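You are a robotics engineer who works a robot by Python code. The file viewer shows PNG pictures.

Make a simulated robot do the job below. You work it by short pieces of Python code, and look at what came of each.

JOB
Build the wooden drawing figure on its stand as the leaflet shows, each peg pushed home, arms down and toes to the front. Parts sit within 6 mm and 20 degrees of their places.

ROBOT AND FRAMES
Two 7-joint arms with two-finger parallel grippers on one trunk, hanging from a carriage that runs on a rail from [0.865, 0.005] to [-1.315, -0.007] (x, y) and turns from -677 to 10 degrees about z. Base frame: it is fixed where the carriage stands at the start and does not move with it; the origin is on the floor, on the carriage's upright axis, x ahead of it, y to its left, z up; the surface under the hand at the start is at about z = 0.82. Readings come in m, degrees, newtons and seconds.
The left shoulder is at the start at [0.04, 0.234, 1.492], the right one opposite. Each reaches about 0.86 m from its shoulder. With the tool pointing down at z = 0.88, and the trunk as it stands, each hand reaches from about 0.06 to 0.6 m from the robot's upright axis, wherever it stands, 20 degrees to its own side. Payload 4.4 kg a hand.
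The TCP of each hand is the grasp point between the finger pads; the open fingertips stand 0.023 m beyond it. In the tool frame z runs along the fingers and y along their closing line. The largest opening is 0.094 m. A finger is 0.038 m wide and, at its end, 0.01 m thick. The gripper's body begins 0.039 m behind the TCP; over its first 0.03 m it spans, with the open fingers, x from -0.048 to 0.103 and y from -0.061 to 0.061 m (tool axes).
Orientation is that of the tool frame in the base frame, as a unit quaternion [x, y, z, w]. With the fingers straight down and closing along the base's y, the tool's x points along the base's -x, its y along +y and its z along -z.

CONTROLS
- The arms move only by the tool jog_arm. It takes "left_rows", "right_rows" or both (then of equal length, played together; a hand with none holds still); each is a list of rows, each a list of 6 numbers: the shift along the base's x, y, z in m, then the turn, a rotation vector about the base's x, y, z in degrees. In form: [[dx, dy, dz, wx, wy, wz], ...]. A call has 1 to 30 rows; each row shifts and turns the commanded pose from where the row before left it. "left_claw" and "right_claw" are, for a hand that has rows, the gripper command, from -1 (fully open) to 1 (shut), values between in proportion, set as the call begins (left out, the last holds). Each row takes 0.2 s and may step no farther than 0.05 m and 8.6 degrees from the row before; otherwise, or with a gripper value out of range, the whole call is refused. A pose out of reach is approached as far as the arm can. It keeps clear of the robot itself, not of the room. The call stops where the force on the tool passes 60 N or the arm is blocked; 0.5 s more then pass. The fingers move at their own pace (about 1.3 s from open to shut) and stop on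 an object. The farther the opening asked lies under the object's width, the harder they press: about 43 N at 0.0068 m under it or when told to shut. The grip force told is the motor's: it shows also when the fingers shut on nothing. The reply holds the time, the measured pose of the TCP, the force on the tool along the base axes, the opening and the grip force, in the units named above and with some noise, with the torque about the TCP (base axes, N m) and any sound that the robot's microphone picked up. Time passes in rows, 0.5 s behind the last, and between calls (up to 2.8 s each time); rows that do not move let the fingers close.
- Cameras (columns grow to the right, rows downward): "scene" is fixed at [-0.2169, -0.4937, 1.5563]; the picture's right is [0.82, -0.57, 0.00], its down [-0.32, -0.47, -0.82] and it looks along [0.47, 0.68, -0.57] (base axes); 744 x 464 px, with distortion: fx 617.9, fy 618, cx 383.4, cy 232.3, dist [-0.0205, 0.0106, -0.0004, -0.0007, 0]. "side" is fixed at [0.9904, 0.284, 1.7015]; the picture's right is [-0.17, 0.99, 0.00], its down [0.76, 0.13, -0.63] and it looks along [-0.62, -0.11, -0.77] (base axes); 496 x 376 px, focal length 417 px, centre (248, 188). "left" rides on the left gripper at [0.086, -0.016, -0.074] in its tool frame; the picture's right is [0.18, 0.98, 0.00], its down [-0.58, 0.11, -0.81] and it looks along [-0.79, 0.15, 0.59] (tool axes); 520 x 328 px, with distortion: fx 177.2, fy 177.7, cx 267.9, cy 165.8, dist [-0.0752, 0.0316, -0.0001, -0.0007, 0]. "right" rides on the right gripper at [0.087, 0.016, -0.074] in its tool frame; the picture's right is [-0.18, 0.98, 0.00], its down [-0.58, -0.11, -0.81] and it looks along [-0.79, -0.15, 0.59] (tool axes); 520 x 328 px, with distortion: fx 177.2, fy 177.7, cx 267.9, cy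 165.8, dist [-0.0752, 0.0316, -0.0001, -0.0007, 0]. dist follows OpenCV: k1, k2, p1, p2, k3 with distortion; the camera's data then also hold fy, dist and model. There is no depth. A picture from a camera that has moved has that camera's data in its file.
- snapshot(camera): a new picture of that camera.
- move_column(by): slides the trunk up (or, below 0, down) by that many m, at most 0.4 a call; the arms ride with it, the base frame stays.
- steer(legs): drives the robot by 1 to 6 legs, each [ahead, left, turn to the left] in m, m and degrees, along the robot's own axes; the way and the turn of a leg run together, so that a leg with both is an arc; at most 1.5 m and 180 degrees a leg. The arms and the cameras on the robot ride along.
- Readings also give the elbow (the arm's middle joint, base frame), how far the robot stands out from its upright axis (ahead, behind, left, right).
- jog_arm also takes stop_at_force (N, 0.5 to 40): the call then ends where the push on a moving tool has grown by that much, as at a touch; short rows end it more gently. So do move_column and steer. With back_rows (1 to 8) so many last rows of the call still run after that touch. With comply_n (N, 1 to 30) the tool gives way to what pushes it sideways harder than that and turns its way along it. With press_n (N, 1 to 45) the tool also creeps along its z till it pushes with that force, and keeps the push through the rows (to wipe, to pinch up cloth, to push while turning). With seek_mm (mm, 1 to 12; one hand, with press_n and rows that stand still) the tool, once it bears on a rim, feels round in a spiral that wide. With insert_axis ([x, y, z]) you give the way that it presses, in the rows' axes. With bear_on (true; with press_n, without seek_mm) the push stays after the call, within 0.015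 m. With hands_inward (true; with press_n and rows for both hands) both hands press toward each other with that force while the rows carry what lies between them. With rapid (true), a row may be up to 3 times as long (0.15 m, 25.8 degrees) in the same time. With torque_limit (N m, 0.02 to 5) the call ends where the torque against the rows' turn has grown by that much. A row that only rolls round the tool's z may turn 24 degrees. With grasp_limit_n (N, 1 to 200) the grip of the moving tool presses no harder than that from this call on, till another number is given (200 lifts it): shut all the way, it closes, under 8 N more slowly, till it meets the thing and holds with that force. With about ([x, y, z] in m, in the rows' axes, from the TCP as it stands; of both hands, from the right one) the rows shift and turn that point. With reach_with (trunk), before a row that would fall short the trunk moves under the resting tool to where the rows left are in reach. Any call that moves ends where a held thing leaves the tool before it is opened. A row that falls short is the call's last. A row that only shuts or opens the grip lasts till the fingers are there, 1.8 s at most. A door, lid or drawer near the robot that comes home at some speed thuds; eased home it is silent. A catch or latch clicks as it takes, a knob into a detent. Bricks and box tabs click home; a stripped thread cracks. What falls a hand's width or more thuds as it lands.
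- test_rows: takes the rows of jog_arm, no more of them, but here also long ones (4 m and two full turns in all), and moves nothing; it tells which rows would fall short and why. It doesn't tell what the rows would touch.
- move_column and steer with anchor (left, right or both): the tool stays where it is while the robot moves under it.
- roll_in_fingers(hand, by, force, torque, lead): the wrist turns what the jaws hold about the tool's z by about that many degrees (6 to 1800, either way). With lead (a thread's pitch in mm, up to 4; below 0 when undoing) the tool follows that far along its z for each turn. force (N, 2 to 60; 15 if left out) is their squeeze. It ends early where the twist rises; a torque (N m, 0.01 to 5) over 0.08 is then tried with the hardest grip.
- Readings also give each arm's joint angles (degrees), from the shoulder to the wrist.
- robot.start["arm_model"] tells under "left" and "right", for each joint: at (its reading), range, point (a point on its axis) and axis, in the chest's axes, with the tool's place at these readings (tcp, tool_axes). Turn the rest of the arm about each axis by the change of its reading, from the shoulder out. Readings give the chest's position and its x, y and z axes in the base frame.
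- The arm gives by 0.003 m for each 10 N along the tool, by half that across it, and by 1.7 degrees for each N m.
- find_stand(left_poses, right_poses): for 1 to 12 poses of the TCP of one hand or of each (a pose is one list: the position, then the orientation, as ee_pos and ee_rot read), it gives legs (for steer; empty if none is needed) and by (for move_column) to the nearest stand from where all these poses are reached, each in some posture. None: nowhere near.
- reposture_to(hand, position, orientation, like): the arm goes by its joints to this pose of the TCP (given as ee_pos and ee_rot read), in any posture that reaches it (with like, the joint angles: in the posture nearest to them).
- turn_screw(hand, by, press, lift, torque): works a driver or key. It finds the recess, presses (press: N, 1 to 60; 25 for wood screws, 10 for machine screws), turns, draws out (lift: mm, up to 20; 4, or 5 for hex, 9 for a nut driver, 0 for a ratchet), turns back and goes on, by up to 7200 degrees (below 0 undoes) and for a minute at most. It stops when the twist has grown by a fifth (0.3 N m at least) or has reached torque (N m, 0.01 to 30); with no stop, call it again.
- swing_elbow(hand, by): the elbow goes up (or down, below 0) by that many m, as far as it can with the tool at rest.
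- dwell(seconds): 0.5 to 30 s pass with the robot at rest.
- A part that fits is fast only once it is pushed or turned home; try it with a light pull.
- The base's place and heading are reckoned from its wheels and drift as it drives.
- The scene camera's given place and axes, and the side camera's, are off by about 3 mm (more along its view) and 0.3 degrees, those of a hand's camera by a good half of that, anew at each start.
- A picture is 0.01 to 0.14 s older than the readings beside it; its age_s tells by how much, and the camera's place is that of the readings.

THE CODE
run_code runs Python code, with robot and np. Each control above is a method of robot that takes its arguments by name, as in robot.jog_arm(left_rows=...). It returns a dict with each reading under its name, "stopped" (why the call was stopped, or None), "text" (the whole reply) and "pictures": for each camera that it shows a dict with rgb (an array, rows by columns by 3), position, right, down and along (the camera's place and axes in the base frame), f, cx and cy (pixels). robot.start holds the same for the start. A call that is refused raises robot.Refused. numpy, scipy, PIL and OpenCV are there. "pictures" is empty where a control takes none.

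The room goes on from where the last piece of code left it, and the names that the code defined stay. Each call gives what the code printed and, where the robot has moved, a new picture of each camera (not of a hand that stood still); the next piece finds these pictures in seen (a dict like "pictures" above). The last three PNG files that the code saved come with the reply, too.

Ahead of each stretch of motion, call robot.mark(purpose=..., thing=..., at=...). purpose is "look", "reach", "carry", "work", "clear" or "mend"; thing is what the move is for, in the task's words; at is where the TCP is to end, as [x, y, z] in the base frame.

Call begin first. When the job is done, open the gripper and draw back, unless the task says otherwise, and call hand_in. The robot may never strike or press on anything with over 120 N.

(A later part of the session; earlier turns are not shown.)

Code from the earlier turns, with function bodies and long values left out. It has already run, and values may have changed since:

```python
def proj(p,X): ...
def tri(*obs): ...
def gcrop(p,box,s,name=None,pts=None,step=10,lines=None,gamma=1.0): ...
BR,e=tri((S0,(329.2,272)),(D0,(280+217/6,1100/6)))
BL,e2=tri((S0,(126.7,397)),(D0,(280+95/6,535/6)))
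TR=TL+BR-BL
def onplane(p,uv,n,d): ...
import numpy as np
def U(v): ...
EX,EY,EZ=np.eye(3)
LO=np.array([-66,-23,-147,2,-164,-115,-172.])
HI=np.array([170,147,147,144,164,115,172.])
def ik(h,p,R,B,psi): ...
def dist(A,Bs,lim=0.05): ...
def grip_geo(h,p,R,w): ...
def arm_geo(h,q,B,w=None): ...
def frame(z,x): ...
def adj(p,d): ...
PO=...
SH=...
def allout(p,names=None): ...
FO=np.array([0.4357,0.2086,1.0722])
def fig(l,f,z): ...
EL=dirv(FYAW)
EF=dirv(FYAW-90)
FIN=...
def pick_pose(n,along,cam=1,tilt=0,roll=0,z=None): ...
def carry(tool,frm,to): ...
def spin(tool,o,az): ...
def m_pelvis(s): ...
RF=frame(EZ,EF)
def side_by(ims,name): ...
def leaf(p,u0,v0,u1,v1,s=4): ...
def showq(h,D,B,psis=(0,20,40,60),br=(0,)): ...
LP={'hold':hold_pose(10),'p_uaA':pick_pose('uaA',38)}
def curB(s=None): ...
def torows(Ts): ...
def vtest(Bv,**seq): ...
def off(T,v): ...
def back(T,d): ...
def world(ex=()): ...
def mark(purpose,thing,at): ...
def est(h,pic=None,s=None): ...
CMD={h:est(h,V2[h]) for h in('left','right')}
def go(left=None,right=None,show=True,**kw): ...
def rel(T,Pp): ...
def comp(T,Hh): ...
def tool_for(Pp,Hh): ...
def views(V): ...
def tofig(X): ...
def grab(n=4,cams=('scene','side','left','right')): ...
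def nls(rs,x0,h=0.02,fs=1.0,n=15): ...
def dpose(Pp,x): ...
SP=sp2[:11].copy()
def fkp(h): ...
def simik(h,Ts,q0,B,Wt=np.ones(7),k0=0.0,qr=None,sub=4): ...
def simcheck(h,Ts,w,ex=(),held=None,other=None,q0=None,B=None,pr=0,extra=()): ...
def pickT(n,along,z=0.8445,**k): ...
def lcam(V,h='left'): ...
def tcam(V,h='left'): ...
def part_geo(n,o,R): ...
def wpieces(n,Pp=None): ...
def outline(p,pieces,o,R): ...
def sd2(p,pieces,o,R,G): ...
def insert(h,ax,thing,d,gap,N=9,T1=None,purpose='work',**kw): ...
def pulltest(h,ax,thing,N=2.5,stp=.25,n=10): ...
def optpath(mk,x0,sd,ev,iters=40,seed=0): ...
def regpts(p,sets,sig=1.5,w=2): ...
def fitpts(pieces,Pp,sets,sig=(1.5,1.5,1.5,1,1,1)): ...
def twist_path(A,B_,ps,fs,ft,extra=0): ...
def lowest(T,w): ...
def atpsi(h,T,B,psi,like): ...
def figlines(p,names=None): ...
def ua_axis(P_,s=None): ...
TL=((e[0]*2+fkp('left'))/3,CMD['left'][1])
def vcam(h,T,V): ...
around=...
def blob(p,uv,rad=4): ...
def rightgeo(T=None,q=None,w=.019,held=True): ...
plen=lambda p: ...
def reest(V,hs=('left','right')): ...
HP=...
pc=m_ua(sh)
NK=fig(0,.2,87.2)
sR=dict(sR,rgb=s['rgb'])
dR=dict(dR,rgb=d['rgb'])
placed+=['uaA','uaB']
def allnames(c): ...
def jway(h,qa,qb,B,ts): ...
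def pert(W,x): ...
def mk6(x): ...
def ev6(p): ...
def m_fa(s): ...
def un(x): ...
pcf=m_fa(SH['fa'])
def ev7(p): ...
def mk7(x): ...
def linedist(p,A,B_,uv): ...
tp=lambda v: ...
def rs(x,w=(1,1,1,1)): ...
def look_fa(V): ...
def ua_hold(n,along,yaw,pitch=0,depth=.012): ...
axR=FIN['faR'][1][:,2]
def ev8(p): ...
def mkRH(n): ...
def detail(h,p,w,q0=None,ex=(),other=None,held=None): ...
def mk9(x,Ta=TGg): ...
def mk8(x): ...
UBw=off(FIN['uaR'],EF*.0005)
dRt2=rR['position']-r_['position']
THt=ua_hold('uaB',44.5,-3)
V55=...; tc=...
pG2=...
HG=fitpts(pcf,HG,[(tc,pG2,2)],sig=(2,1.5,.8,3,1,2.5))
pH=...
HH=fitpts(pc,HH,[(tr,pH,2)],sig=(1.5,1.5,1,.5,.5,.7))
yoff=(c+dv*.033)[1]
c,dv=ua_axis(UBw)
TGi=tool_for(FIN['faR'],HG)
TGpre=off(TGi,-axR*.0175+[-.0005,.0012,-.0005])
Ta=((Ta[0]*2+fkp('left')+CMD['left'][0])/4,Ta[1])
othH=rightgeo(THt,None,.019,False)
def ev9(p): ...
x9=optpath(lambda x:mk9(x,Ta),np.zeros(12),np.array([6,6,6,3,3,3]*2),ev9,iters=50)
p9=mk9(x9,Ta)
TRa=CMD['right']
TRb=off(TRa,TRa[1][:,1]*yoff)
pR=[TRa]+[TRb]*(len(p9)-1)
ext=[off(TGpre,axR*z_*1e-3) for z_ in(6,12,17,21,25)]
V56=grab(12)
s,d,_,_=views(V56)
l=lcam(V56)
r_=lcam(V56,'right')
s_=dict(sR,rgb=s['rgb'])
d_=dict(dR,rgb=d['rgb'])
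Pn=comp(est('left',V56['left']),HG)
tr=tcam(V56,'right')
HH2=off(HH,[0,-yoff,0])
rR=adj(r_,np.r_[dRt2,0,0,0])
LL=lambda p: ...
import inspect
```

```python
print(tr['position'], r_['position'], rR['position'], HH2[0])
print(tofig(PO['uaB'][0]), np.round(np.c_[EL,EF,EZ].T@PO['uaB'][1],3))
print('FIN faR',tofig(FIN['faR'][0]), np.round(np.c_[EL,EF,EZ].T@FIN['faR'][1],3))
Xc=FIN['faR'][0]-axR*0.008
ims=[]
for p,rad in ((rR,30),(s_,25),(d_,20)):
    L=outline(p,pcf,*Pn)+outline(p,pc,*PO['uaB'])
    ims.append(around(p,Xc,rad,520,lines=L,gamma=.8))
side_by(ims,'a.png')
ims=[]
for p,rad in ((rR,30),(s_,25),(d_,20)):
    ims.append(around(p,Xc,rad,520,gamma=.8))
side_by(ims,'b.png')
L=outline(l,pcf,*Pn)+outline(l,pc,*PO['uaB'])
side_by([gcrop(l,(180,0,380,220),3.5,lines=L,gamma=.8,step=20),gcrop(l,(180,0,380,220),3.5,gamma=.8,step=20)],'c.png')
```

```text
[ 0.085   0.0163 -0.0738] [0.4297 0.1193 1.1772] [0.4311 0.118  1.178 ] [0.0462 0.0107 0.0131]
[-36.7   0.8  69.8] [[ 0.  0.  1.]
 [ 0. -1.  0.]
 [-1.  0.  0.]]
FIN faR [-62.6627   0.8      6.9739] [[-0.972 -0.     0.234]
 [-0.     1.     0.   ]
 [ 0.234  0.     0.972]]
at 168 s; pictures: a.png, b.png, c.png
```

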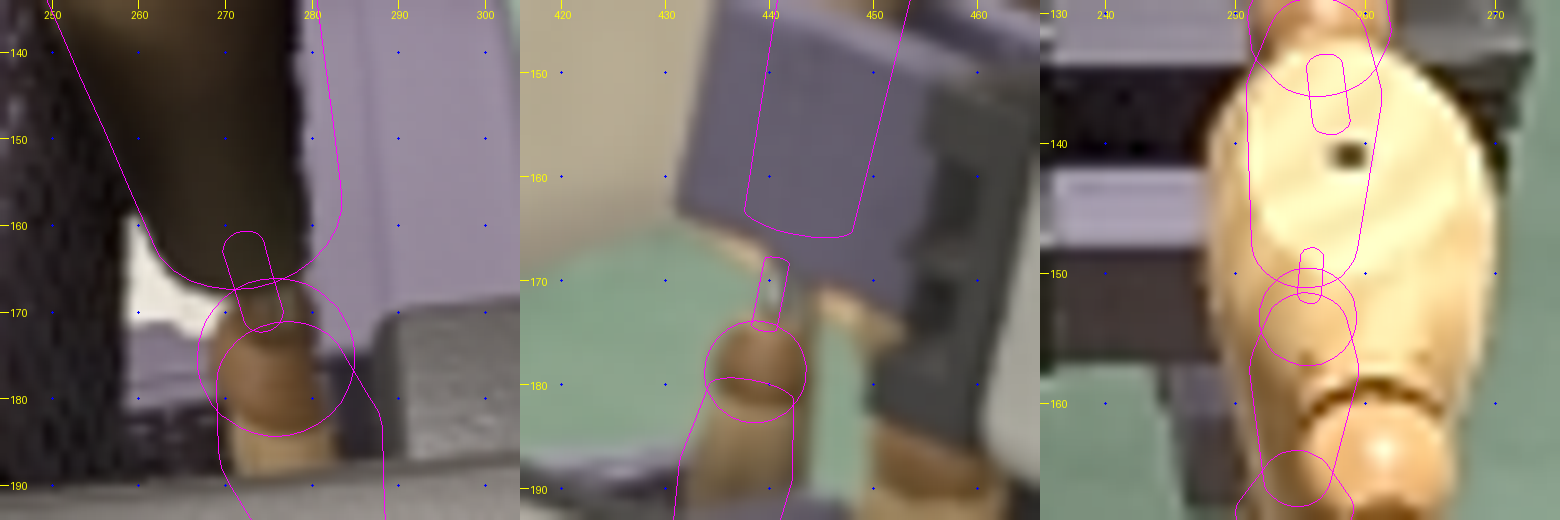

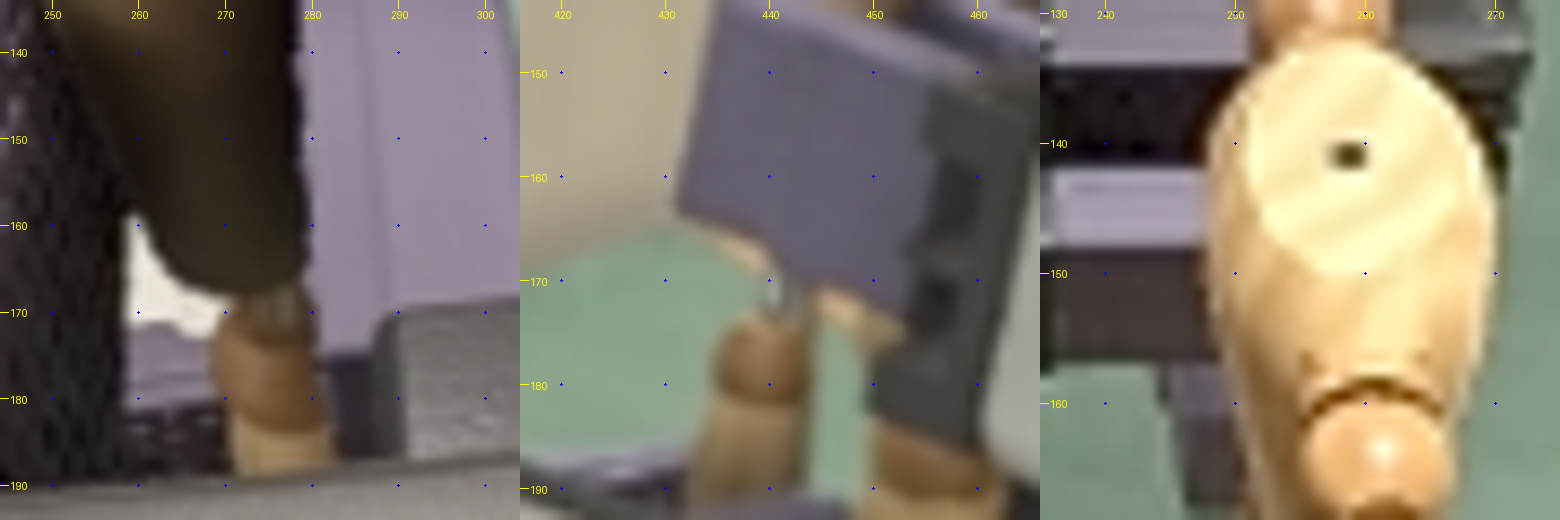

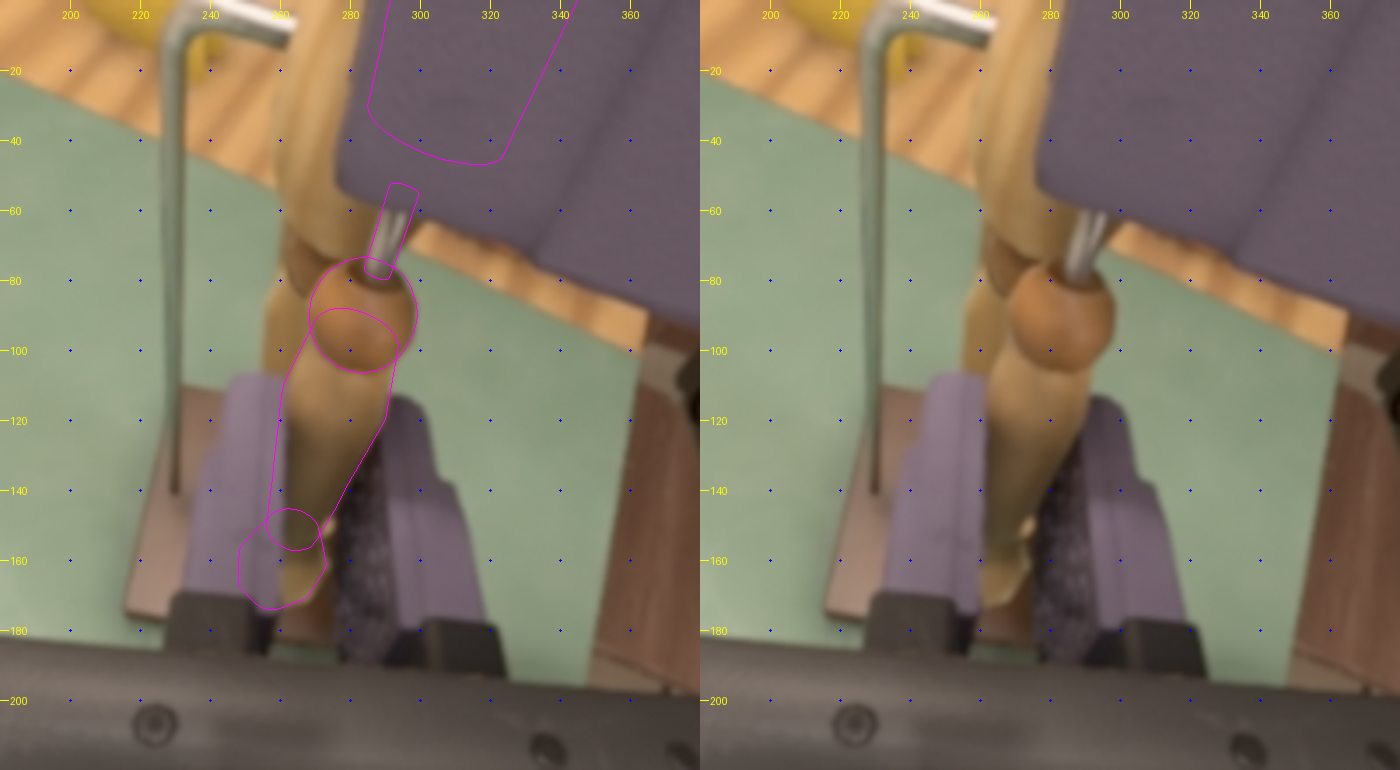

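```python
Tr=est('right',V56['right']); PU=comp(Tr,HH2); print('uaB by right hand',tofig(PU[0]),np.round(np.c_[EL,EF,EZ].T@PU[1],3))
hl=rel(PO['uaB'],FIN['faR']); print('hole by right hand readings',tofig(comp(PU,hl)[0]))
print('dRt2',dRt2[:3]@np.c_[EL,EF,EZ]*1e3,np.degrees(dRt2[3:]))
eU=[(262,163),(266,166.8),(272,168),(277,166.8)]
r2=regpts(rR,[(wpieces('uaB'),eU)])
eB=[(268.3,176),(270.5,170),(272,182.5),(277,184)]
print(len(pcf),[np.round(X.mean(0)*1e3,1) for X in pcf])
```

```text
uaB by right hand [-37.359   -1.9279  67.7456] [[-0.012  0.004  1.   ]
 [-0.003 -1.     0.004]
 [-1.     0.003 -0.012]]
hole by right hand readings [-64.0443  -2.2051   5.2236]
dRt2 [1.0066 1.5736 0.7715] []
reg [-0.0231 -0.4053  0.2862] res [ 0.1 -0.1  0.   0.1]
4 [array([-0. , -0. ,  5.6]), array([-0. , -0. , -8.5]), array([ -0. ,   0. , -32.5]), array([ -0. ,   0. , -79.1])]
at 168 s; pictures: none, as the robot has not moved
```

```python
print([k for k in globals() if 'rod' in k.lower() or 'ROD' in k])
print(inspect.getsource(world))
L=figlines(l)+outline(l,pcf,*Pn)
side_by([gcrop(l,(210,0,330,130),6.5,lines=L,gamma=.8,step=10),gcrop(l,(210,0,330,130),6.5,gamma=.8,step=10)],'c.png')
```

```text
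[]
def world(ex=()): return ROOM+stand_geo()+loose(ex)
at 168 s; pictures: c.png
```

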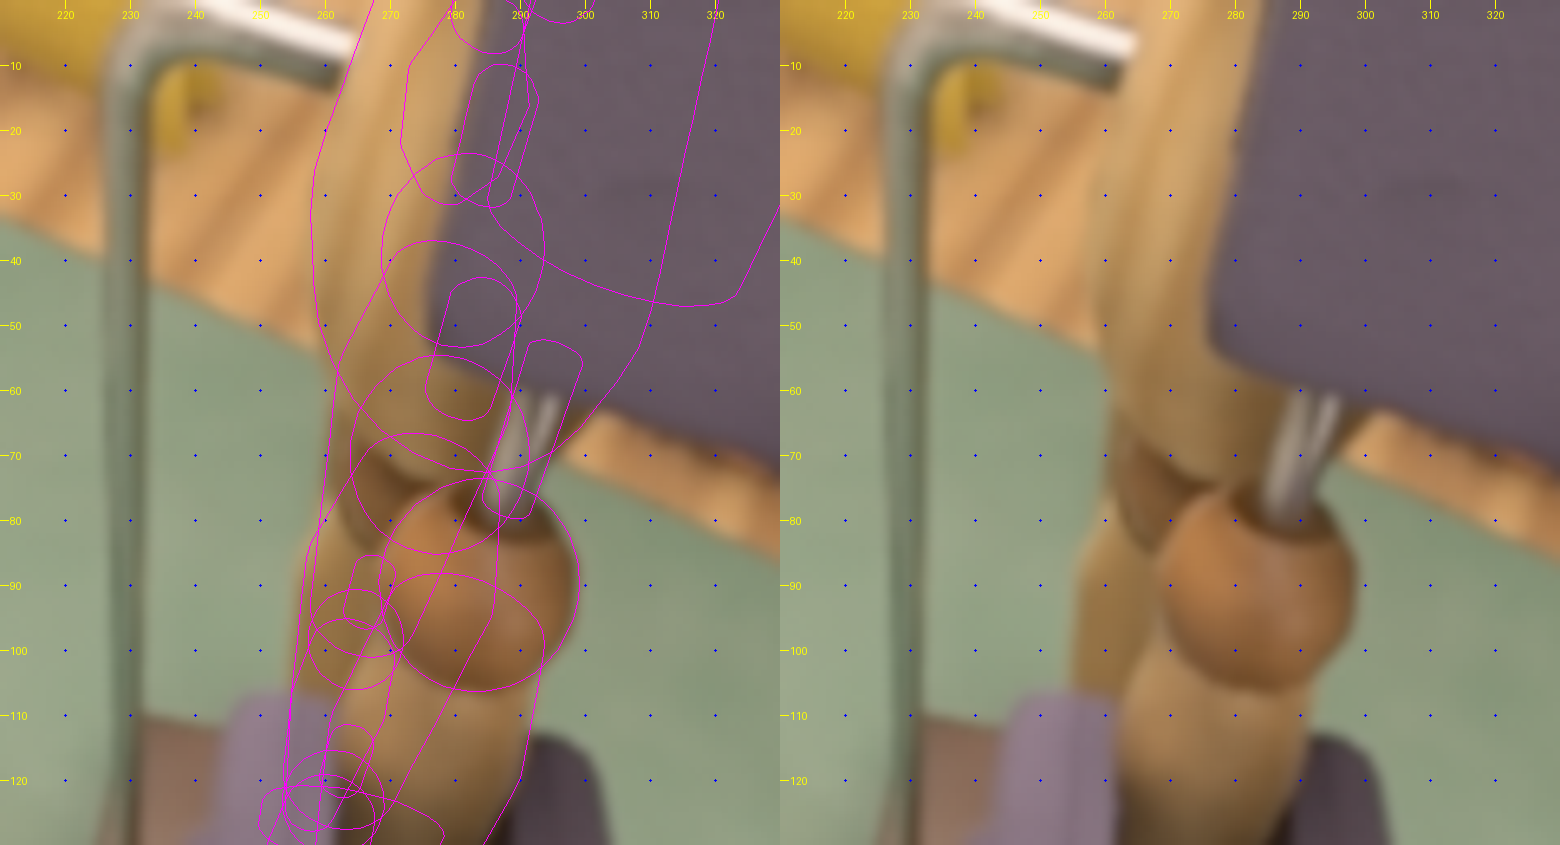

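```python
eP=[(258.5,35),(259.3,50),(264.5,64.5),(270,71),(300,64),(296,68.5),(262.5,13)]
eT=[(255.5,95),(254.5,103),(258,85)]
l2=regpts(l,[([FO+X@RF.T for X in m_pelvis(SP)],eP),(sum([wpieces(n) for n in placed if n.startswith('th')],[]),eT)])
dl=l2['position']-l['position']
Pl=(Pn[0]+dl,Pn[1])
bc=np.array([0,0,-.0085])
def rs(x):
    P=dpose(Pl,np.r_[x,0,0,0])
    a=sd2(r2,pcf[1:3],*P,np.array([(268.3,176),(270.5,170),(270.5,185)],float))*2
    b=sd2(r2,pcf[1:2],*P,np.array([(272,182.5),(277,184)],float))*1
    c=(proj(r2,P[0])[0]-(275.8,170.8))*[1.5,.5]
    d=(proj(s_,P[0]+P[1]@bc)[0]-(439,178.4))*2.5
    return np.r_[a,b,c,d,(x@np.c_[EL,EF,EZ])/[1.5,.5,1.]]
rr=nls(rs,np.zeros(3));print(rr.x@np.c_[EL,EF,EZ],np.round(rr.fun,1))
Pm=dpose(Pl,np.r_[rr.x,0,0,0])
for nm,P in(('read',Pn),('left reg',Pl),('fit',Pm)):
    tip=P[0]+P[1][:,2]*.0117
    print(nm,'tip rel hole (out,front,up)',np.round((tip-FIN['faR'][0])@FIN['faR'][1]*1e3,2))
```

```text
reg [-0.48    0.4019  2.0459] res [-1.6 -1.3  0.1  1.3 -0.5 -0.5  0.3  0.1  0.2 -0.9]
[ 2.1152 -0.0353 -1.0726] [-0.1 -1.4  0.1 -0.  -0.2  0.2 -0.3  0.8  0.3  1.4 -0.1 -1.1]
read tip rel hole (out,front,up) [ 1.34 -1.56 -6.82]
left reg tip rel hole (out,front,up) [ 2.28 -1.16 -4.94]
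fit tip rel hole (out,front,up) [-0.03 -1.19 -5.49]
at 168 s; pictures: none, as the robot has not moved
```

```python
d=FIN['faR'][1]@np.array([-.35,1.0,0])*1e-3
r=insert('left',axR,'forearm',d,5.7,N=9)
```

```text
t 171.0 stopped: stopped in row 11 (left hand): the force on the tool changed by as much as was asked; the commanded pose now lies on the row's line, as far along as the tool got
  left [0.3493, 0.1868, 1.0402] cmd [0.3493 0.1868 1.0402] dR [-0.  0.  0.] F [-2.4, 1.2, -1.8] T [-0.01, 0.09, 0.05] w 0.0153 43.1 
      q [-39.7, 22.1, -56.6, 79.6, -104.8, -82.3, -43.6] E [0.182, 0.3501, 1.3395] psi 58.9
  right [0.381, 0.183, 1.0973] cmd [0.3791 0.183  1.098 ] dR [-0.   0.4 -0.2] F [0.4, -0.8, 1.0] T [0.0, -0.04, 0.05] w 0.0187 43.5 
      q [-22.2, 2.0, -52.6, 78.1, 97.7, -47.3, 67.7] E [0.2784, -0.2189, 1.2686] psi 47.5
  left joints allow a turn about the tool's z of: [130.0, -210.0] | stands out: [0.257, 0.251, 0.435, 0.307] | chest position: [0.3598, 0.0014, 1.6233] | heard: snap | stopped in row 11 (left hand): the force on the tool changed by as much as was asked; the commanded pose now lies on the row's line, as far along as the tool got
travel 16.4 expected 18.0, force along -2.2
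at 171 s; pictures: scene, left, side
```

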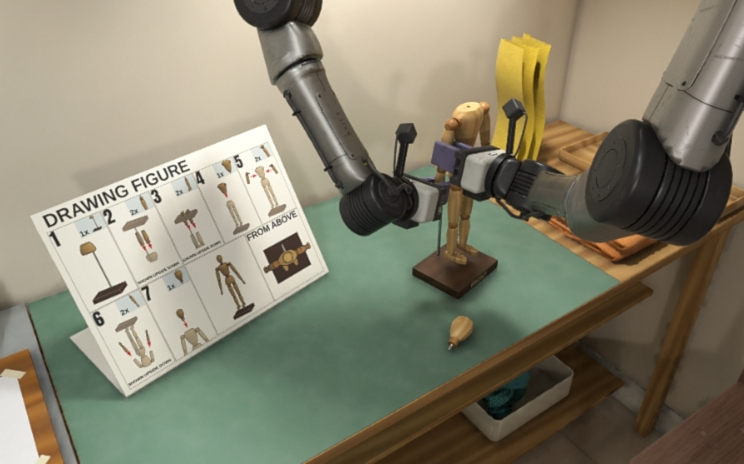

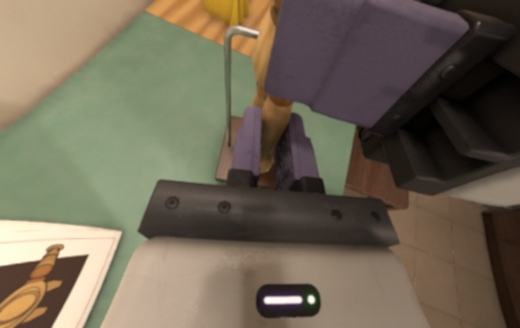

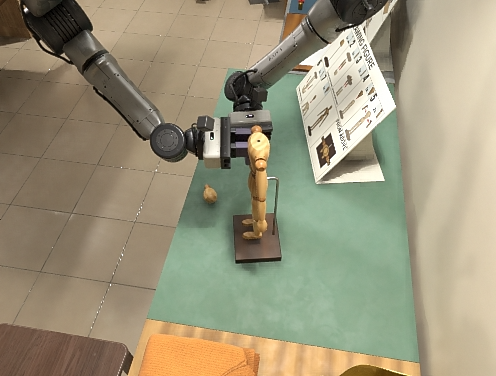

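```python
ok=pulltest('left',axR,'forearm',N=3.5);print(ok)
V57=grab(4)
s_,d_,l,r_=views(V57)
s_=dict(sR,rgb=V57['scene']['rgb']);d_=dict(dR,rgb=V57['side']['rgb'])
Xc=FIN['faR'][0]-axR*0.008
side_by([around(r_,Xc,30,520,gamma=.7),around(s_,Xc,30,520,gamma=.8,lines=outline(s_,pcf,*FIN['faR'])),around(l,Xc,70,520,gamma=.8,lines=outline(l,pcf,*FIN['faR']))],'a.png')
```

```text
pull: stopped in row 4 (left hand): the force on the tool changed by as much as was asked; the commanded pose now lies on the row's line, as far along as the tool got | F [-2.4, -0.1, -0.2] moved -0.0 dt 1.3000000000000114 []
True
at 172 s; pictures: scene, side, a.png
```

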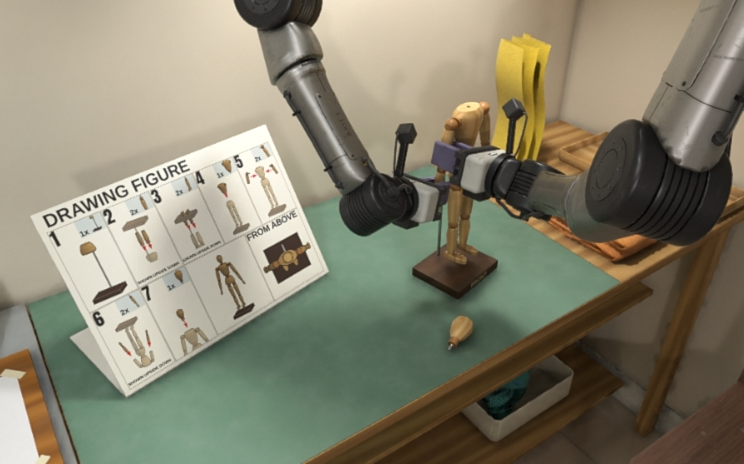

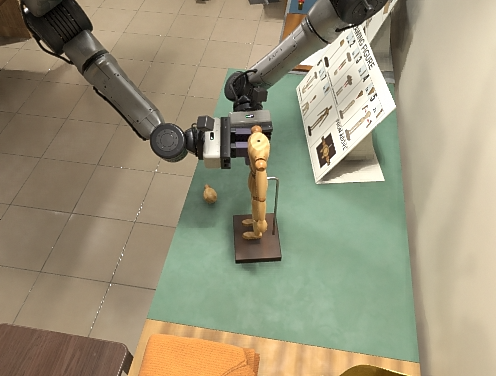

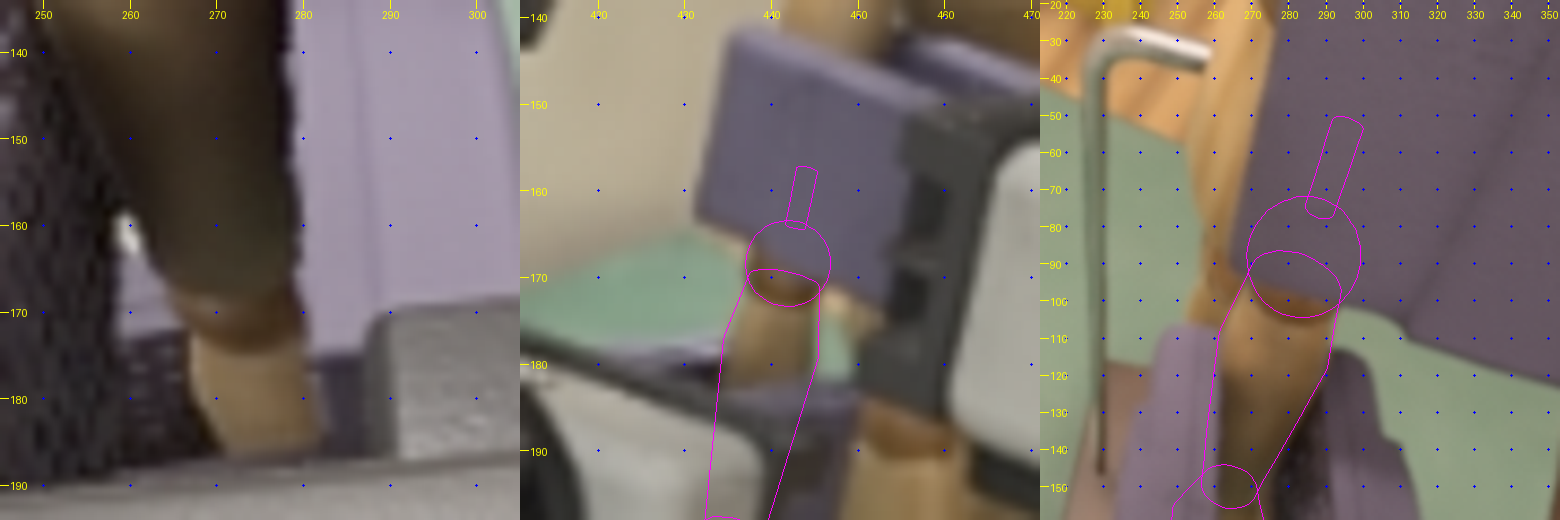

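```python
PO['faB']=FIN['faR'];placed.append('faB');print(placed)
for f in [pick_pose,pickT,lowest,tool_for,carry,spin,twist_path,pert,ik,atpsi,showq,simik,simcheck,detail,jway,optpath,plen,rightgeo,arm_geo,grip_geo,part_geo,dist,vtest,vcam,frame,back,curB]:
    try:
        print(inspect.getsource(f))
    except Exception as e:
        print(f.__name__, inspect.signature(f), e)
```

```text
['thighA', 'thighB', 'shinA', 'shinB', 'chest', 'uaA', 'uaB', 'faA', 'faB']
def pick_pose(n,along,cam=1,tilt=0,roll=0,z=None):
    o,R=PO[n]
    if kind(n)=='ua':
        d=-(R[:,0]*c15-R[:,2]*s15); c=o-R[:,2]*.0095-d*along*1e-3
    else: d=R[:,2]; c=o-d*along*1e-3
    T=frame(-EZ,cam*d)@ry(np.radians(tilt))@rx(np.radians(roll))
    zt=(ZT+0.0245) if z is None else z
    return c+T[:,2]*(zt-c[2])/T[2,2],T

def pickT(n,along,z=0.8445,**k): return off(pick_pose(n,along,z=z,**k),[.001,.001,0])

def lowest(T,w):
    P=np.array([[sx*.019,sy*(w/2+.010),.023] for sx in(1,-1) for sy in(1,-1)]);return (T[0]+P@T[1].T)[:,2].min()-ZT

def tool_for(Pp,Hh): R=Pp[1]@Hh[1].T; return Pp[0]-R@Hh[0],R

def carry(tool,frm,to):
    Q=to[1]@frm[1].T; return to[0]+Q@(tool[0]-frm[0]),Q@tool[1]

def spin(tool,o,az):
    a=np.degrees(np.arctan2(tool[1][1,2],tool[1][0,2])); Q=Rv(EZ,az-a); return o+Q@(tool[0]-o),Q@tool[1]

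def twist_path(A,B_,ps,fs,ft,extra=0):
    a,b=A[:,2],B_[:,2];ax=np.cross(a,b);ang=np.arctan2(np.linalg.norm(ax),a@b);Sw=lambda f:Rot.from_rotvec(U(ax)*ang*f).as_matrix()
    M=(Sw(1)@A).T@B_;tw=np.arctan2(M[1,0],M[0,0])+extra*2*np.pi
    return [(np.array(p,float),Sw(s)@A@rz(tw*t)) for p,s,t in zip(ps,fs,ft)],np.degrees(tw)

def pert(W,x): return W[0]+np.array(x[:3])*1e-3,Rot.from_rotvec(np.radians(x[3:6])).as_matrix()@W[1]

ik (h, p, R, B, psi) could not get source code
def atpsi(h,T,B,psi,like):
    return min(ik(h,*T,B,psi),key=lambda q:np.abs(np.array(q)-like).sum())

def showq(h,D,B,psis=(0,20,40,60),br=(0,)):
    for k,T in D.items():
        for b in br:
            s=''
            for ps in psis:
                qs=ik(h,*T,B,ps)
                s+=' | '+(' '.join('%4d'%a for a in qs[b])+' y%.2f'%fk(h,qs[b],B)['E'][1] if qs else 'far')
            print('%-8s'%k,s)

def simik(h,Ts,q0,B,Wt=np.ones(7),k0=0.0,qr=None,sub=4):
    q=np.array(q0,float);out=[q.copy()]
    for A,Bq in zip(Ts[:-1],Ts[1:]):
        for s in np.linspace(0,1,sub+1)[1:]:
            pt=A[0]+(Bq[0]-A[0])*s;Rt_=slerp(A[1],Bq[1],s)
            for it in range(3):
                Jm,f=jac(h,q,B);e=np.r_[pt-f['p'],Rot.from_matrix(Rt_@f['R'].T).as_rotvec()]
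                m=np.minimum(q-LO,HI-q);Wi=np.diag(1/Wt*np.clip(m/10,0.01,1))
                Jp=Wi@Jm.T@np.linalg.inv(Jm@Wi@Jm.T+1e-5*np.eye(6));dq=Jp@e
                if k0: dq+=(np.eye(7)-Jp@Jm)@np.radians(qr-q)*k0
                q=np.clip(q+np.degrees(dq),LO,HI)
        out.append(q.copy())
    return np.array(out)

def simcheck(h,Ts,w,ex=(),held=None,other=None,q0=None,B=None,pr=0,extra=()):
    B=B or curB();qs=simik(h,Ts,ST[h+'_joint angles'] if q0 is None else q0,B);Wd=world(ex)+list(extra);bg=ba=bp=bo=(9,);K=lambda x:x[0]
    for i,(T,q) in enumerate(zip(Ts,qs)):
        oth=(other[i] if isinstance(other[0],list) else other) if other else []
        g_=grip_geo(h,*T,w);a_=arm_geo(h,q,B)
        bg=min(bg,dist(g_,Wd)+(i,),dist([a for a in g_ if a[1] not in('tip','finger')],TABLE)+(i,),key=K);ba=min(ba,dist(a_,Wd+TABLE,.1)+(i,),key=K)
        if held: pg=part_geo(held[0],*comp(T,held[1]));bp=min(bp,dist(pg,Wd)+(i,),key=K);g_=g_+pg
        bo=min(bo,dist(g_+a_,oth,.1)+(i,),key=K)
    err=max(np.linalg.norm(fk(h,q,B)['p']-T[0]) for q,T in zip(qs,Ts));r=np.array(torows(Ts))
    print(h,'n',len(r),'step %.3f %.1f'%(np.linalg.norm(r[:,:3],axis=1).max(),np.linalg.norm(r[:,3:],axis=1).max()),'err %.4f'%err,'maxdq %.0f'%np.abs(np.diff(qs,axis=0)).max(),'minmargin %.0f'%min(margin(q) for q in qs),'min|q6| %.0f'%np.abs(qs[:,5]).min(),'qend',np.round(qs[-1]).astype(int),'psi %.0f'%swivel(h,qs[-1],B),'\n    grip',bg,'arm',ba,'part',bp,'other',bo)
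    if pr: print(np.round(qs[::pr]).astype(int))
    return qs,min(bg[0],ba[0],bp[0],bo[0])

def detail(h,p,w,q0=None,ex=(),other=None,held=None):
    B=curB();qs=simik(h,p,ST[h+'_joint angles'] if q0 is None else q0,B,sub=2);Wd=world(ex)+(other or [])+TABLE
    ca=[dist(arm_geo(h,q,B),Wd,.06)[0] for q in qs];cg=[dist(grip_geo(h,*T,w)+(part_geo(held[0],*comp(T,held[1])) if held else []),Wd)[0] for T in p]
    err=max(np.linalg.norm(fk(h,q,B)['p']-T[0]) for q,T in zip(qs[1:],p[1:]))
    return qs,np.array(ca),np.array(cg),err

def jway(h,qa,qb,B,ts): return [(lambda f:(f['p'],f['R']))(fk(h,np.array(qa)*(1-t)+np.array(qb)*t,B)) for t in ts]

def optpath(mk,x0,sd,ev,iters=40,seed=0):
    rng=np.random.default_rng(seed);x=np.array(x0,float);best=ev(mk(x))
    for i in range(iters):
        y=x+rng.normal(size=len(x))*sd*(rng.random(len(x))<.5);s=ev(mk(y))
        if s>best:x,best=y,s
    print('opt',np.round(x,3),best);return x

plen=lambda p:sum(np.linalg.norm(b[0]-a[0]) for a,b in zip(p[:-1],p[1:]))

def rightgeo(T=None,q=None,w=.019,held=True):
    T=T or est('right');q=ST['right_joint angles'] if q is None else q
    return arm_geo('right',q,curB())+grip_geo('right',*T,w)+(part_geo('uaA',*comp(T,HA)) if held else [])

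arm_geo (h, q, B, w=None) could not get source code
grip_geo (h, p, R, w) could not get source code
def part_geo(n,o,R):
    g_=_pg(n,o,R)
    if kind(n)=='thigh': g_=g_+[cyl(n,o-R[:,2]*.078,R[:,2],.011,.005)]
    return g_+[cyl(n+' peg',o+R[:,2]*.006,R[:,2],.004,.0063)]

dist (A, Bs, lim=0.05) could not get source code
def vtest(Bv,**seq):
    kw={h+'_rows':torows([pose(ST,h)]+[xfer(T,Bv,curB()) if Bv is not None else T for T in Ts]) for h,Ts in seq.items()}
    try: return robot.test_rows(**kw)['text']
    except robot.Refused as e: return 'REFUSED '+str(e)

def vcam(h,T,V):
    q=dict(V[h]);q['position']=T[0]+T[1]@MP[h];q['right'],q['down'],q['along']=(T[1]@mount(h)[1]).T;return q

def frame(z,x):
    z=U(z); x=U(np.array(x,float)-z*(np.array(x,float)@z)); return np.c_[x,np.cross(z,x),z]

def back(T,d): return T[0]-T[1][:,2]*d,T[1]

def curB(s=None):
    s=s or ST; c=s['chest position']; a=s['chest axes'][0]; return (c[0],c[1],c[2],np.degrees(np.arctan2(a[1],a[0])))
at 172 s; pictures: none, as the robot has not moved
```

```python
print(SH['head'] if 'head' in SH else None)
print(PO['head'], tofig(FIN['head'][0]), FIN['head'][1], tofig(NK))
hc=PO['head'][0]-PO['head'][1][:,2]*.028
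side_by([around(s_,hc,28,560,lines=allout(s_,['head'])),around(d_,hc,20,560,lines=allout(d_,['head'])),around(s_,hc,28,440)],'a.png')
B=curB()
for h in('left','right'):
  for cm in(1,-1):
    Tp=pickT('head',38,cam=cm)
    D={'pick%d'%cm:Tp};Hh=rel(Tp,PO['head']);Tf=tool_for(FIN['head'],Hh)
    for az in((-30,0,20) if h=='left' else (50,70,90)): D['ins%d'%az]=spin(Tf,FIN['head'][0],az)
    print(h,cm,Tp[0]);showq(h,D,B,psis=(20,40,60),br=(0,1))
print(LO,HI)
```

```text
[ 7.5251  8.965  15.4525 23.4931 18.1113 38.4704 14.8613 51.4556  5.3704 57.7804  0.8587]
(array([0.2987, 0.0524, 0.8293]), array([[-0.1701, -0.4392, -0.8821],
       [-0.0656,  0.8982, -0.4346],
       [ 0.9832, -0.016 , -0.1816]])) [ 0.  0. 87.] [[ 0.2411 -0.9705 -0.    ]
 [-0.9705 -0.2411 -0.    ]
 [ 0.      0.     -1.    ]] [ 0.   0.2 87.2]
left 1 [0.3332 0.0699 0.8445]
pick1     |  -31   -4  -24   58  -29  -34   70 y0.19 |  -26    3  -42   58  -24  -38   85 y0.23 |  -19    8  -60   58  -18  -42  100 y0.26
pick1     |  -31   -4  -24   58  150   34 -109 y0.19 |  -26    3  -42   58  155   38  -94 y0.23 |  -19    8  -60   58  161   42  -79 y0.26
ins-30    |  -69   20   -5  118  162  -32 -164 y0.36 |  -65   36  -19  118 -160  -33  161 y0.45 |  -54   50  -38  118 -132  -43  136 y0.51
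ins-30    |  -69   20   -5  118  -17   32   15 y0.36 |  -65   36  -19  118   19   33  -18 y0.45 |  -54   50  -38  118   47   43  -43 y0.51
ins0      |  -69   13  -15  118 -147  -37  147 y0.31 |  -62   28  -29  118 -125  -50  128 y0.40 |  -50   40  -48  118 -111  -66  118 y0.46
ins0      |  -69   13  -15  118   32   37  -32 y0.31 |  -62   28  -29  118   54   50  -51 y0.40 |  -50   40  -48  118   68   66  -61 y0.46
ins20     |  -66    8  -21  117 -128  -50  129 y0.28 |  -58   22  -35  117 -113  -66  118 y0.36 |  -45   33  -53  117 -103  -83  112 y0.42
ins20     |  -66    8  -21  117   51   50  -50 y0.28 |  -58   22  -35  117   66   66  -61 y0.36 |  -45   33  -53  117   76   83  -67 y0.42
left -1 [0.3332 0.0699 0.8445]
pick-1    |  -31   -4  -24   58  -29  -34 -109 y0.19 |  -26    3  -42   58  -24  -38  -94 y0.23 |  -19    8  -60   58  -18  -42  -79 y0.26
pick-1    |  -31   -4  -24   58  150   34   70 y0.19 |  -26    3  -42   58  155   38   85 y0.23 |  -19    8  -60   58  161   42  100 y0.26
ins-30    |  -69   20   -5  118  162  -32   15 y0.36 |  -65   36  -19  118 -160  -33  -18 y0.45 |  -54   50  -38  118 -132  -43  -43 y0.51
ins-30    |  -69   20   -5  118  -17   32 -164 y0.36 |  -65   36  -19  118   19   33  161 y0.45 |  -54   50  -38  118   47   43  136 y0.51
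ins0      |  -69   13  -15  118 -147  -37  -32 y0.31 |  -62   28  -29  118 -125  -50  -51 y0.40 |  -50   40  -48  118 -111  -66  -61 y0.46
ins0      |  -69   13  -15  118   32   37  147 y0.31 |  -62   28  -29  118   54   50  128 y0.40 |  -50   40  -48  118   68   66  118 y0.46
ins20     |  -66    8  -21  117 -128  -50  -50 y0.28 |  -58   22  -35  117 -113  -66  -61 y0.36 |  -45   33  -53  117 -103  -83  -67 y0.42
ins20     |  -66    8  -21  117   51   50  129 y0.28 |  -58   22  -35  117   66   66  118 y0.36 |  -45   33  -53  117   76   83  112 y0.42
right 1 [0.3332 0.0699 0.8445]
pick1     |  -20  -20  -25   31  -55  -32   43 y-0.09 |  -17  -16  -44   31  -41  -37   50 y-0.11 |  -13  -13  -62   31  -28  -40   58 y-0.12
pick1     |  -20  -20  -25   31  124   32 -136 y-0.09 |  -17  -16  -44   31  138   37 -129 y-0.11 |  -13  -13  -62   31  151   40 -121 y-0.12
ins50     |  -53  -14  -40   97  104  -17 -151 y-0.12 |  -43   -4  -52   97 -178   -6  142 y-0.18 |  -30    2  -66   97 -103  -17   79 y-0.22
ins50     |  -53  -14  -40   97  -75   17   28 y-0.12 |  -43   -4  -52   97    1    6  -37 y-0.18 |  -30    2  -66   97   76   17 -100 y-0.22
ins70     |  -47  -11  -38  102   63  -33 -109 y-0.14 |  -37   -1  -51  102   57  -18  -90 y-0.20 |  -24    6  -65  102    8   -8  -28 y-0.25
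ins70     |  -47  -11  -38  102 -116   33   70 y-0.14 |  -37   -1  -51  102 -122   18   89 y-0.20 |  -24    6  -65  102 -171    8  151 y-0.25
ins90     |  -39  -10  -38  104   55  -54  -97 y-0.15 |  -29    0  -50  104   57  -40  -85 y-0.21 |  -16    8  -65  104   54  -26  -68 y-0.26
ins90     |  -39  -10  -38  104 -124   54   82 y-0.15 |  -29    0  -50  104 -122   40   94 y-0.21 |  -16    8  -65  104 -125   26  111 y-0.26
right -1 [0.3332 0.0699 0.8445]
pick-1    |  -20  -20  -25   31  -55  -32 -136 y-0.09 |  -17  -16  -44   31  -41  -37 -129 y-0.11 |  -13  -13  -62   31  -28  -40 -121 y-0.12
pick-1    |  -20  -20  -25   31  124   32   43 y-0.09 |  -17  -16  -44   31  138   37   50 y-0.11 |  -13  -13  -62   31  151   40   58 y-0.12
ins50     |  -53  -14  -40   97  104  -17   28 y-0.12 |  -43   -4  -52   97 -178   -6  -37 y-0.18 |  -30    2  -66   97 -103  -17 -100 y-0.22
ins50     |  -53  -14  -40   97  -75   17 -151 y-0.12 |  -43   -4  -52   97    1    6  142 y-0.18 |  -30    2  -66   97   76   17   79 y-0.22
ins70     |  -47  -11  -38  102   63  -33   70 y-0.14 |  -37   -1  -51  102   57  -18   89 y-0.20 |  -24    6  -65  102    8   -8  151 y-0.25
ins70     |  -47  -11  -38  102 -116   33 -109 y-0.14 |  -37   -1  -51  102 -122   18  -90 y-0.20 |  -24    6  -65  102 -171    8  -28 y-0.25
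ins90     |  -39  -10  -38  104   55  -54   82 y-0.15 |  -29    0  -50  104   57  -40   94 y-0.21 |  -16    8  -65  104   54  -26  111 y-0.26
ins90     |  -39  -10  -38  104 -124   54  -97 y-0.15 |  -29    0  -50  104 -122   40  -85 y-0.21 |  -16    8  -65  104 -125   26  -68 y-0.26
[ -66.  -23. -147.    2. -164. -115. -172.] [170. 147. 147. 144. 164. 115. 172.]
at 172 s; pictures: a.png
```

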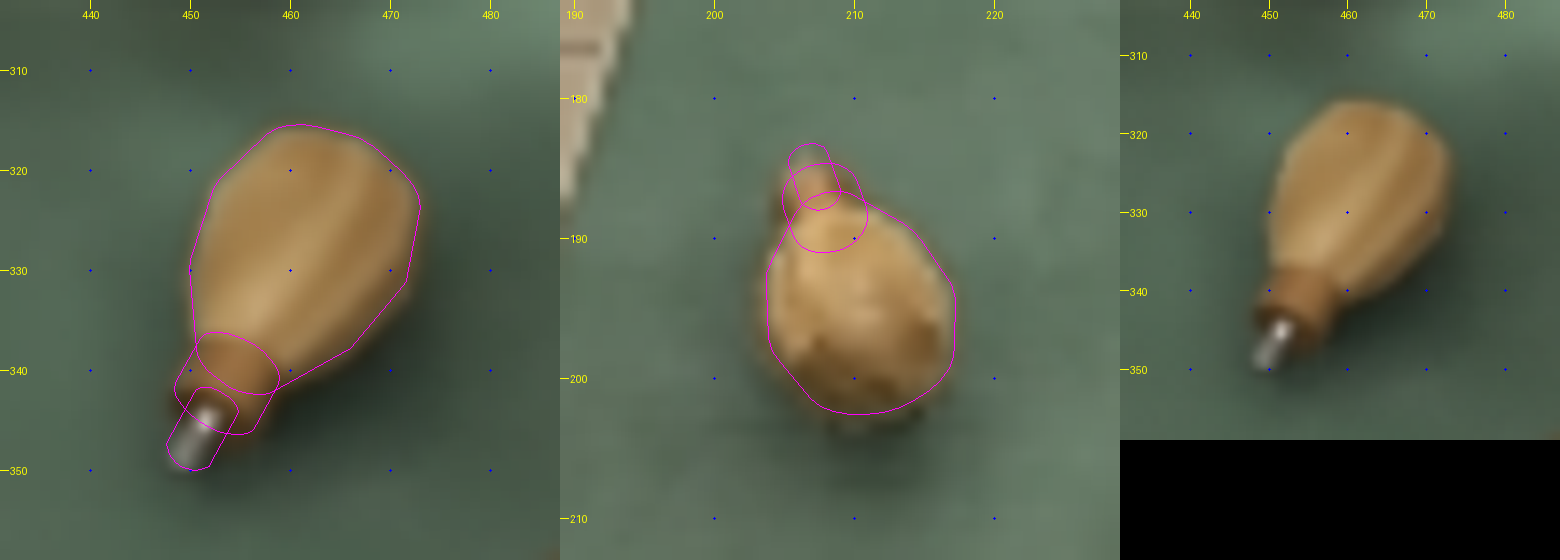

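```python
Vs={k:v for k,v in globals().items() if k.startswith('V') and k[1:].isdigit() and isinstance(v,dict)}
print(len(Vs))
s0=views(V57)[0]
# point of the leaflet's top-view head
A_=np.array([0.232,0.344,0.82]);B2=np.array([0.20,0.49,1.087])
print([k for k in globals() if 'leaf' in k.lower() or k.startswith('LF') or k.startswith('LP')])
cand=[]
for k,V in Vs.items():
    for h in('left','right'):
        if h in V and isinstance(V[h],dict):
            p=V[h];dd=hc-p['position']
            if dd@p['along']>0.5*np.linalg.norm(dd):
                u,v=proj(p,hc)[0]
                if 15<u<505 and 15<v<(180 if 110<u<420 else 315): cand.append((np.linalg.norm(dd),k,h,u,v,np.degrees(np.arcsin(-dd[2]/np.linalg.norm(dd))),np.degrees(np.arctan2(dd[1],dd[0]))))
cand.sort()
for c in cand[:40]: print('%.3f %s %s %.0f %.0f el %.0f az %.0f'%c)
```

```text
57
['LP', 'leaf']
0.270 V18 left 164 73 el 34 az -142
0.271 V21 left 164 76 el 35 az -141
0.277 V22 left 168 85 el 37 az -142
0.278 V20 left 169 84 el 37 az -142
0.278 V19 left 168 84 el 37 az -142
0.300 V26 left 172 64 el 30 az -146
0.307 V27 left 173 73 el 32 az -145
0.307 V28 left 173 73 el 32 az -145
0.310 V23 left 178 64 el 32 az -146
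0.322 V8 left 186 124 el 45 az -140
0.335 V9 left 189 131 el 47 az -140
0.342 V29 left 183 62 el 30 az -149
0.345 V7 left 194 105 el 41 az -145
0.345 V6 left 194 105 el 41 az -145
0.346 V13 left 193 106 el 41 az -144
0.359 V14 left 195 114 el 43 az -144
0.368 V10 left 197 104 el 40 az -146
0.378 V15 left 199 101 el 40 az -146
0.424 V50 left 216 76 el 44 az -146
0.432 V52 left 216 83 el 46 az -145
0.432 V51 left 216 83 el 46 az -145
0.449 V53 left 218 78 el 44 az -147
at 172 s; pictures: none, as the robot has not moved
```

```python
ims=[]
for k in('V18','V22','V27','V8','V14'):
    p=Vs[k]['left'];ims.append(around(p,hc,22,310,lines=allout(p,['head']),gamma=.8))
side_by(ims,'a.png')
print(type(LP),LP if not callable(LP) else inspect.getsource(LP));print(type(leaf))
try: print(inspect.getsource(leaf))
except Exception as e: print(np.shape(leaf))
```

```text
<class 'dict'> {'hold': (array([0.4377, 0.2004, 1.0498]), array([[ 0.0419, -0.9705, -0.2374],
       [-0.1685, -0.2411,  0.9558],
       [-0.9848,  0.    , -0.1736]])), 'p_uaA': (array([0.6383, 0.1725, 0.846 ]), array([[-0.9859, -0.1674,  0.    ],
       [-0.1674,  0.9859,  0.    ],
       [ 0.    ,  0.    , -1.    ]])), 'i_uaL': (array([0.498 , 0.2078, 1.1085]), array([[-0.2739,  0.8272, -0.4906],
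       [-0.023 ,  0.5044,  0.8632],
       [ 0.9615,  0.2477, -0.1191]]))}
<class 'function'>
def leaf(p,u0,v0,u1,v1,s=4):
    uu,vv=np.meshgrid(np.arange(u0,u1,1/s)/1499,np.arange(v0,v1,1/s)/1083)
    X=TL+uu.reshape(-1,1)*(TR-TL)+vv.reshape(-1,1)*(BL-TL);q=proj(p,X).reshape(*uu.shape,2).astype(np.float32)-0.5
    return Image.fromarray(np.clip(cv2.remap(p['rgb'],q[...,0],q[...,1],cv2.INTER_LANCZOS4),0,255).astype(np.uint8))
at 172 s; pictures: a.png
```

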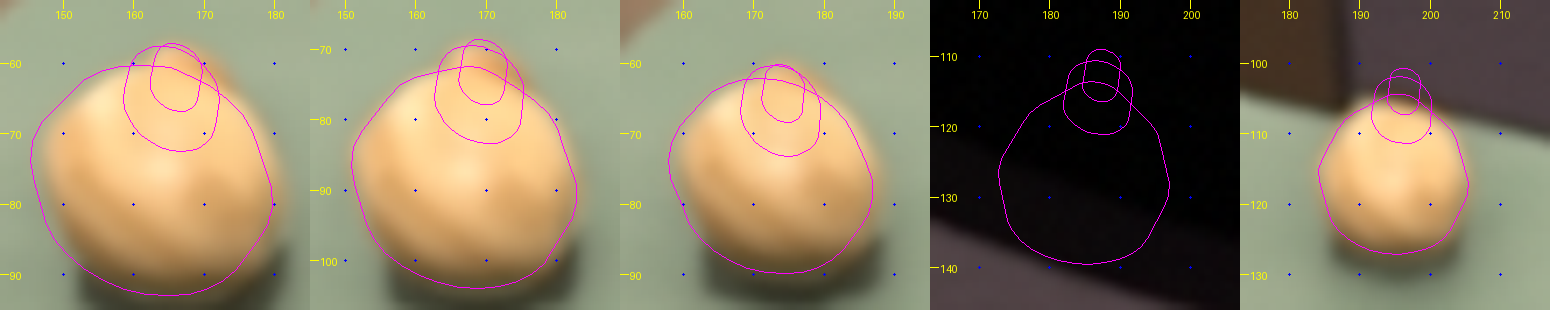

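```python
Xl=TL+1250/1499*(TR-TL)+860/1083*(BL-TL)
cand=[]
for k,V in Vs.items():
    for h in('left','right'):
        if h in V and isinstance(V[h],dict):
            p=V[h];dd=Xl-p['position']
            if dd@p['along']>0.5*np.linalg.norm(dd):
                u,v=proj(p,Xl)[0]
                if 15<u<505 and 15<v<(170 if 110<u<420 else 315):
                    a=np.linalg.norm(proj(p,Xl+U(TR-TL)*.01)[0]-(u,v));b=np.linalg.norm(proj(p,Xl+U(BL-TL)*.01)[0]-(u,v))
                    cand.append((-min(a,b),k,h,u,v,a,b))
cand.sort()
for c in cand[:14]: print('%.3f %s %s %.0f %.0f %.1f %.1f'%c)
side_by([leaf(s0,1000,620,1490,1070,1)]+[leaf(Vs[c[1]][c[2]],1000,620,1490,1070,1) for c in cand[:2]],'a.png')
side_by([leaf(Vs[c[1]][c[2]],1000,620,1490,1070,1) for c in cand[2:11:3]],'b.png')
leaf(s0,0,0,1499,1083,1).save('c.png')
```

```text
Traceback (most recent call last):
  File "code184", line 1, in <module>
    Xl=TL+1250/1499*(TR-TL)+860/1083*(BL-TL)
                     ~~^~~
ValueError: setting an array element with a sequence. The requested array has an inhomogeneous shape after 2 dimensions. The detected shape was (2, 3) + inhomogeneous part.
at 172 s; pictures: none, as the robot has not moved
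```

```python
for k in('TL','TR','BL','BR'):
    v=globals().get(k);print(k, v if isinstance(v,np.ndarray) else type(v))
lBL=onplane(s0,(127,396),.8205);lBR=onplane(s0,(329,272),.8205);print(lBL,lBR)
```

```text
TL <class 'tuple'>
TR [0.1994 0.4903 1.0828]
BL [-0.1789  0.2496  0.8164]
BR [0.2321 0.3436 0.8176]
Traceback (most recent call last):
  File "code185", line 3, in <module>
    lBL=onplane(s0,(127,396),.8205);lBR=onplane(s0,(329,272),.8205);print(lBL,lBR)
TypeError: onplane() missing 1 required positional argument: 'd'
at 172 s; pictures: none, as the robot has not moved
```

```python
TL=TR+BL-BR
Xl=TL+1250/1499*(TR-TL)+860/1083*(BL-TL)
cand=[]
for k,V in Vs.items():
    for h in('left','right'):
        if h in V and isinstance(V[h],dict):
            p=V[h];dd=Xl-p['position']
            if dd@p['along']>0.5*np.linalg.norm(dd):
                u,v=proj(p,Xl)[0]
                if 15<u<505 and 15<v<(170 if 110<u<420 else 315):
                    a=np.linalg.norm(proj(p,Xl+U(TR-TL)*.01)[0]-(u,v));b=np.linalg.norm(proj(p,Xl+U(BL-TL)*.01)[0]-(u,v))
                    cand.append((-min(a,b),k,h,u,v,a,b))
cand.sort()
for c in cand[:14]: print('%.3f %s %s %.0f %.0f %.1f %.1f'%c)
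side_by([leaf(s0,1000,620,1490,1070,1)]+[leaf(Vs[c[1]][c[2]],1000,620,1490,1070,1) for c in cand[:2]],'a.png')
side_by([leaf(Vs[c[1]][c[2]],1000,620,1490,1070,1) for c in cand[2:11:3]],'b.png')
leaf(s0,0,0,1499,1083,1).save('c.png')
```

```text
-14.820 V57 left 28 302 14.8 17.5
-12.200 V48 left 447 180 12.2 14.5
-12.179 V49 left 446 182 12.2 14.5
-10.666 V47 left 427 162 10.7 12.7
-3.996 V21 left 384 55 4.0 7.7
-3.990 V18 left 385 53 4.0 7.8
-3.921 V20 left 381 62 3.9 7.2
-3.919 V22 left 379 63 3.9 7.2
-3.913 V19 left 379 63 3.9 7.2
-3.588 V47 right 167 117 3.6 3.9
-3.588 V48 right 167 117 3.6 3.9
-3.587 V50 right 167 117 3.6 3.9
-3.587 V49 right 167 117 3.6 3.9
-3.587 V46 right 167 117 3.6 3.9
at 172 s; pictures: a.png, b.png, c.png
```

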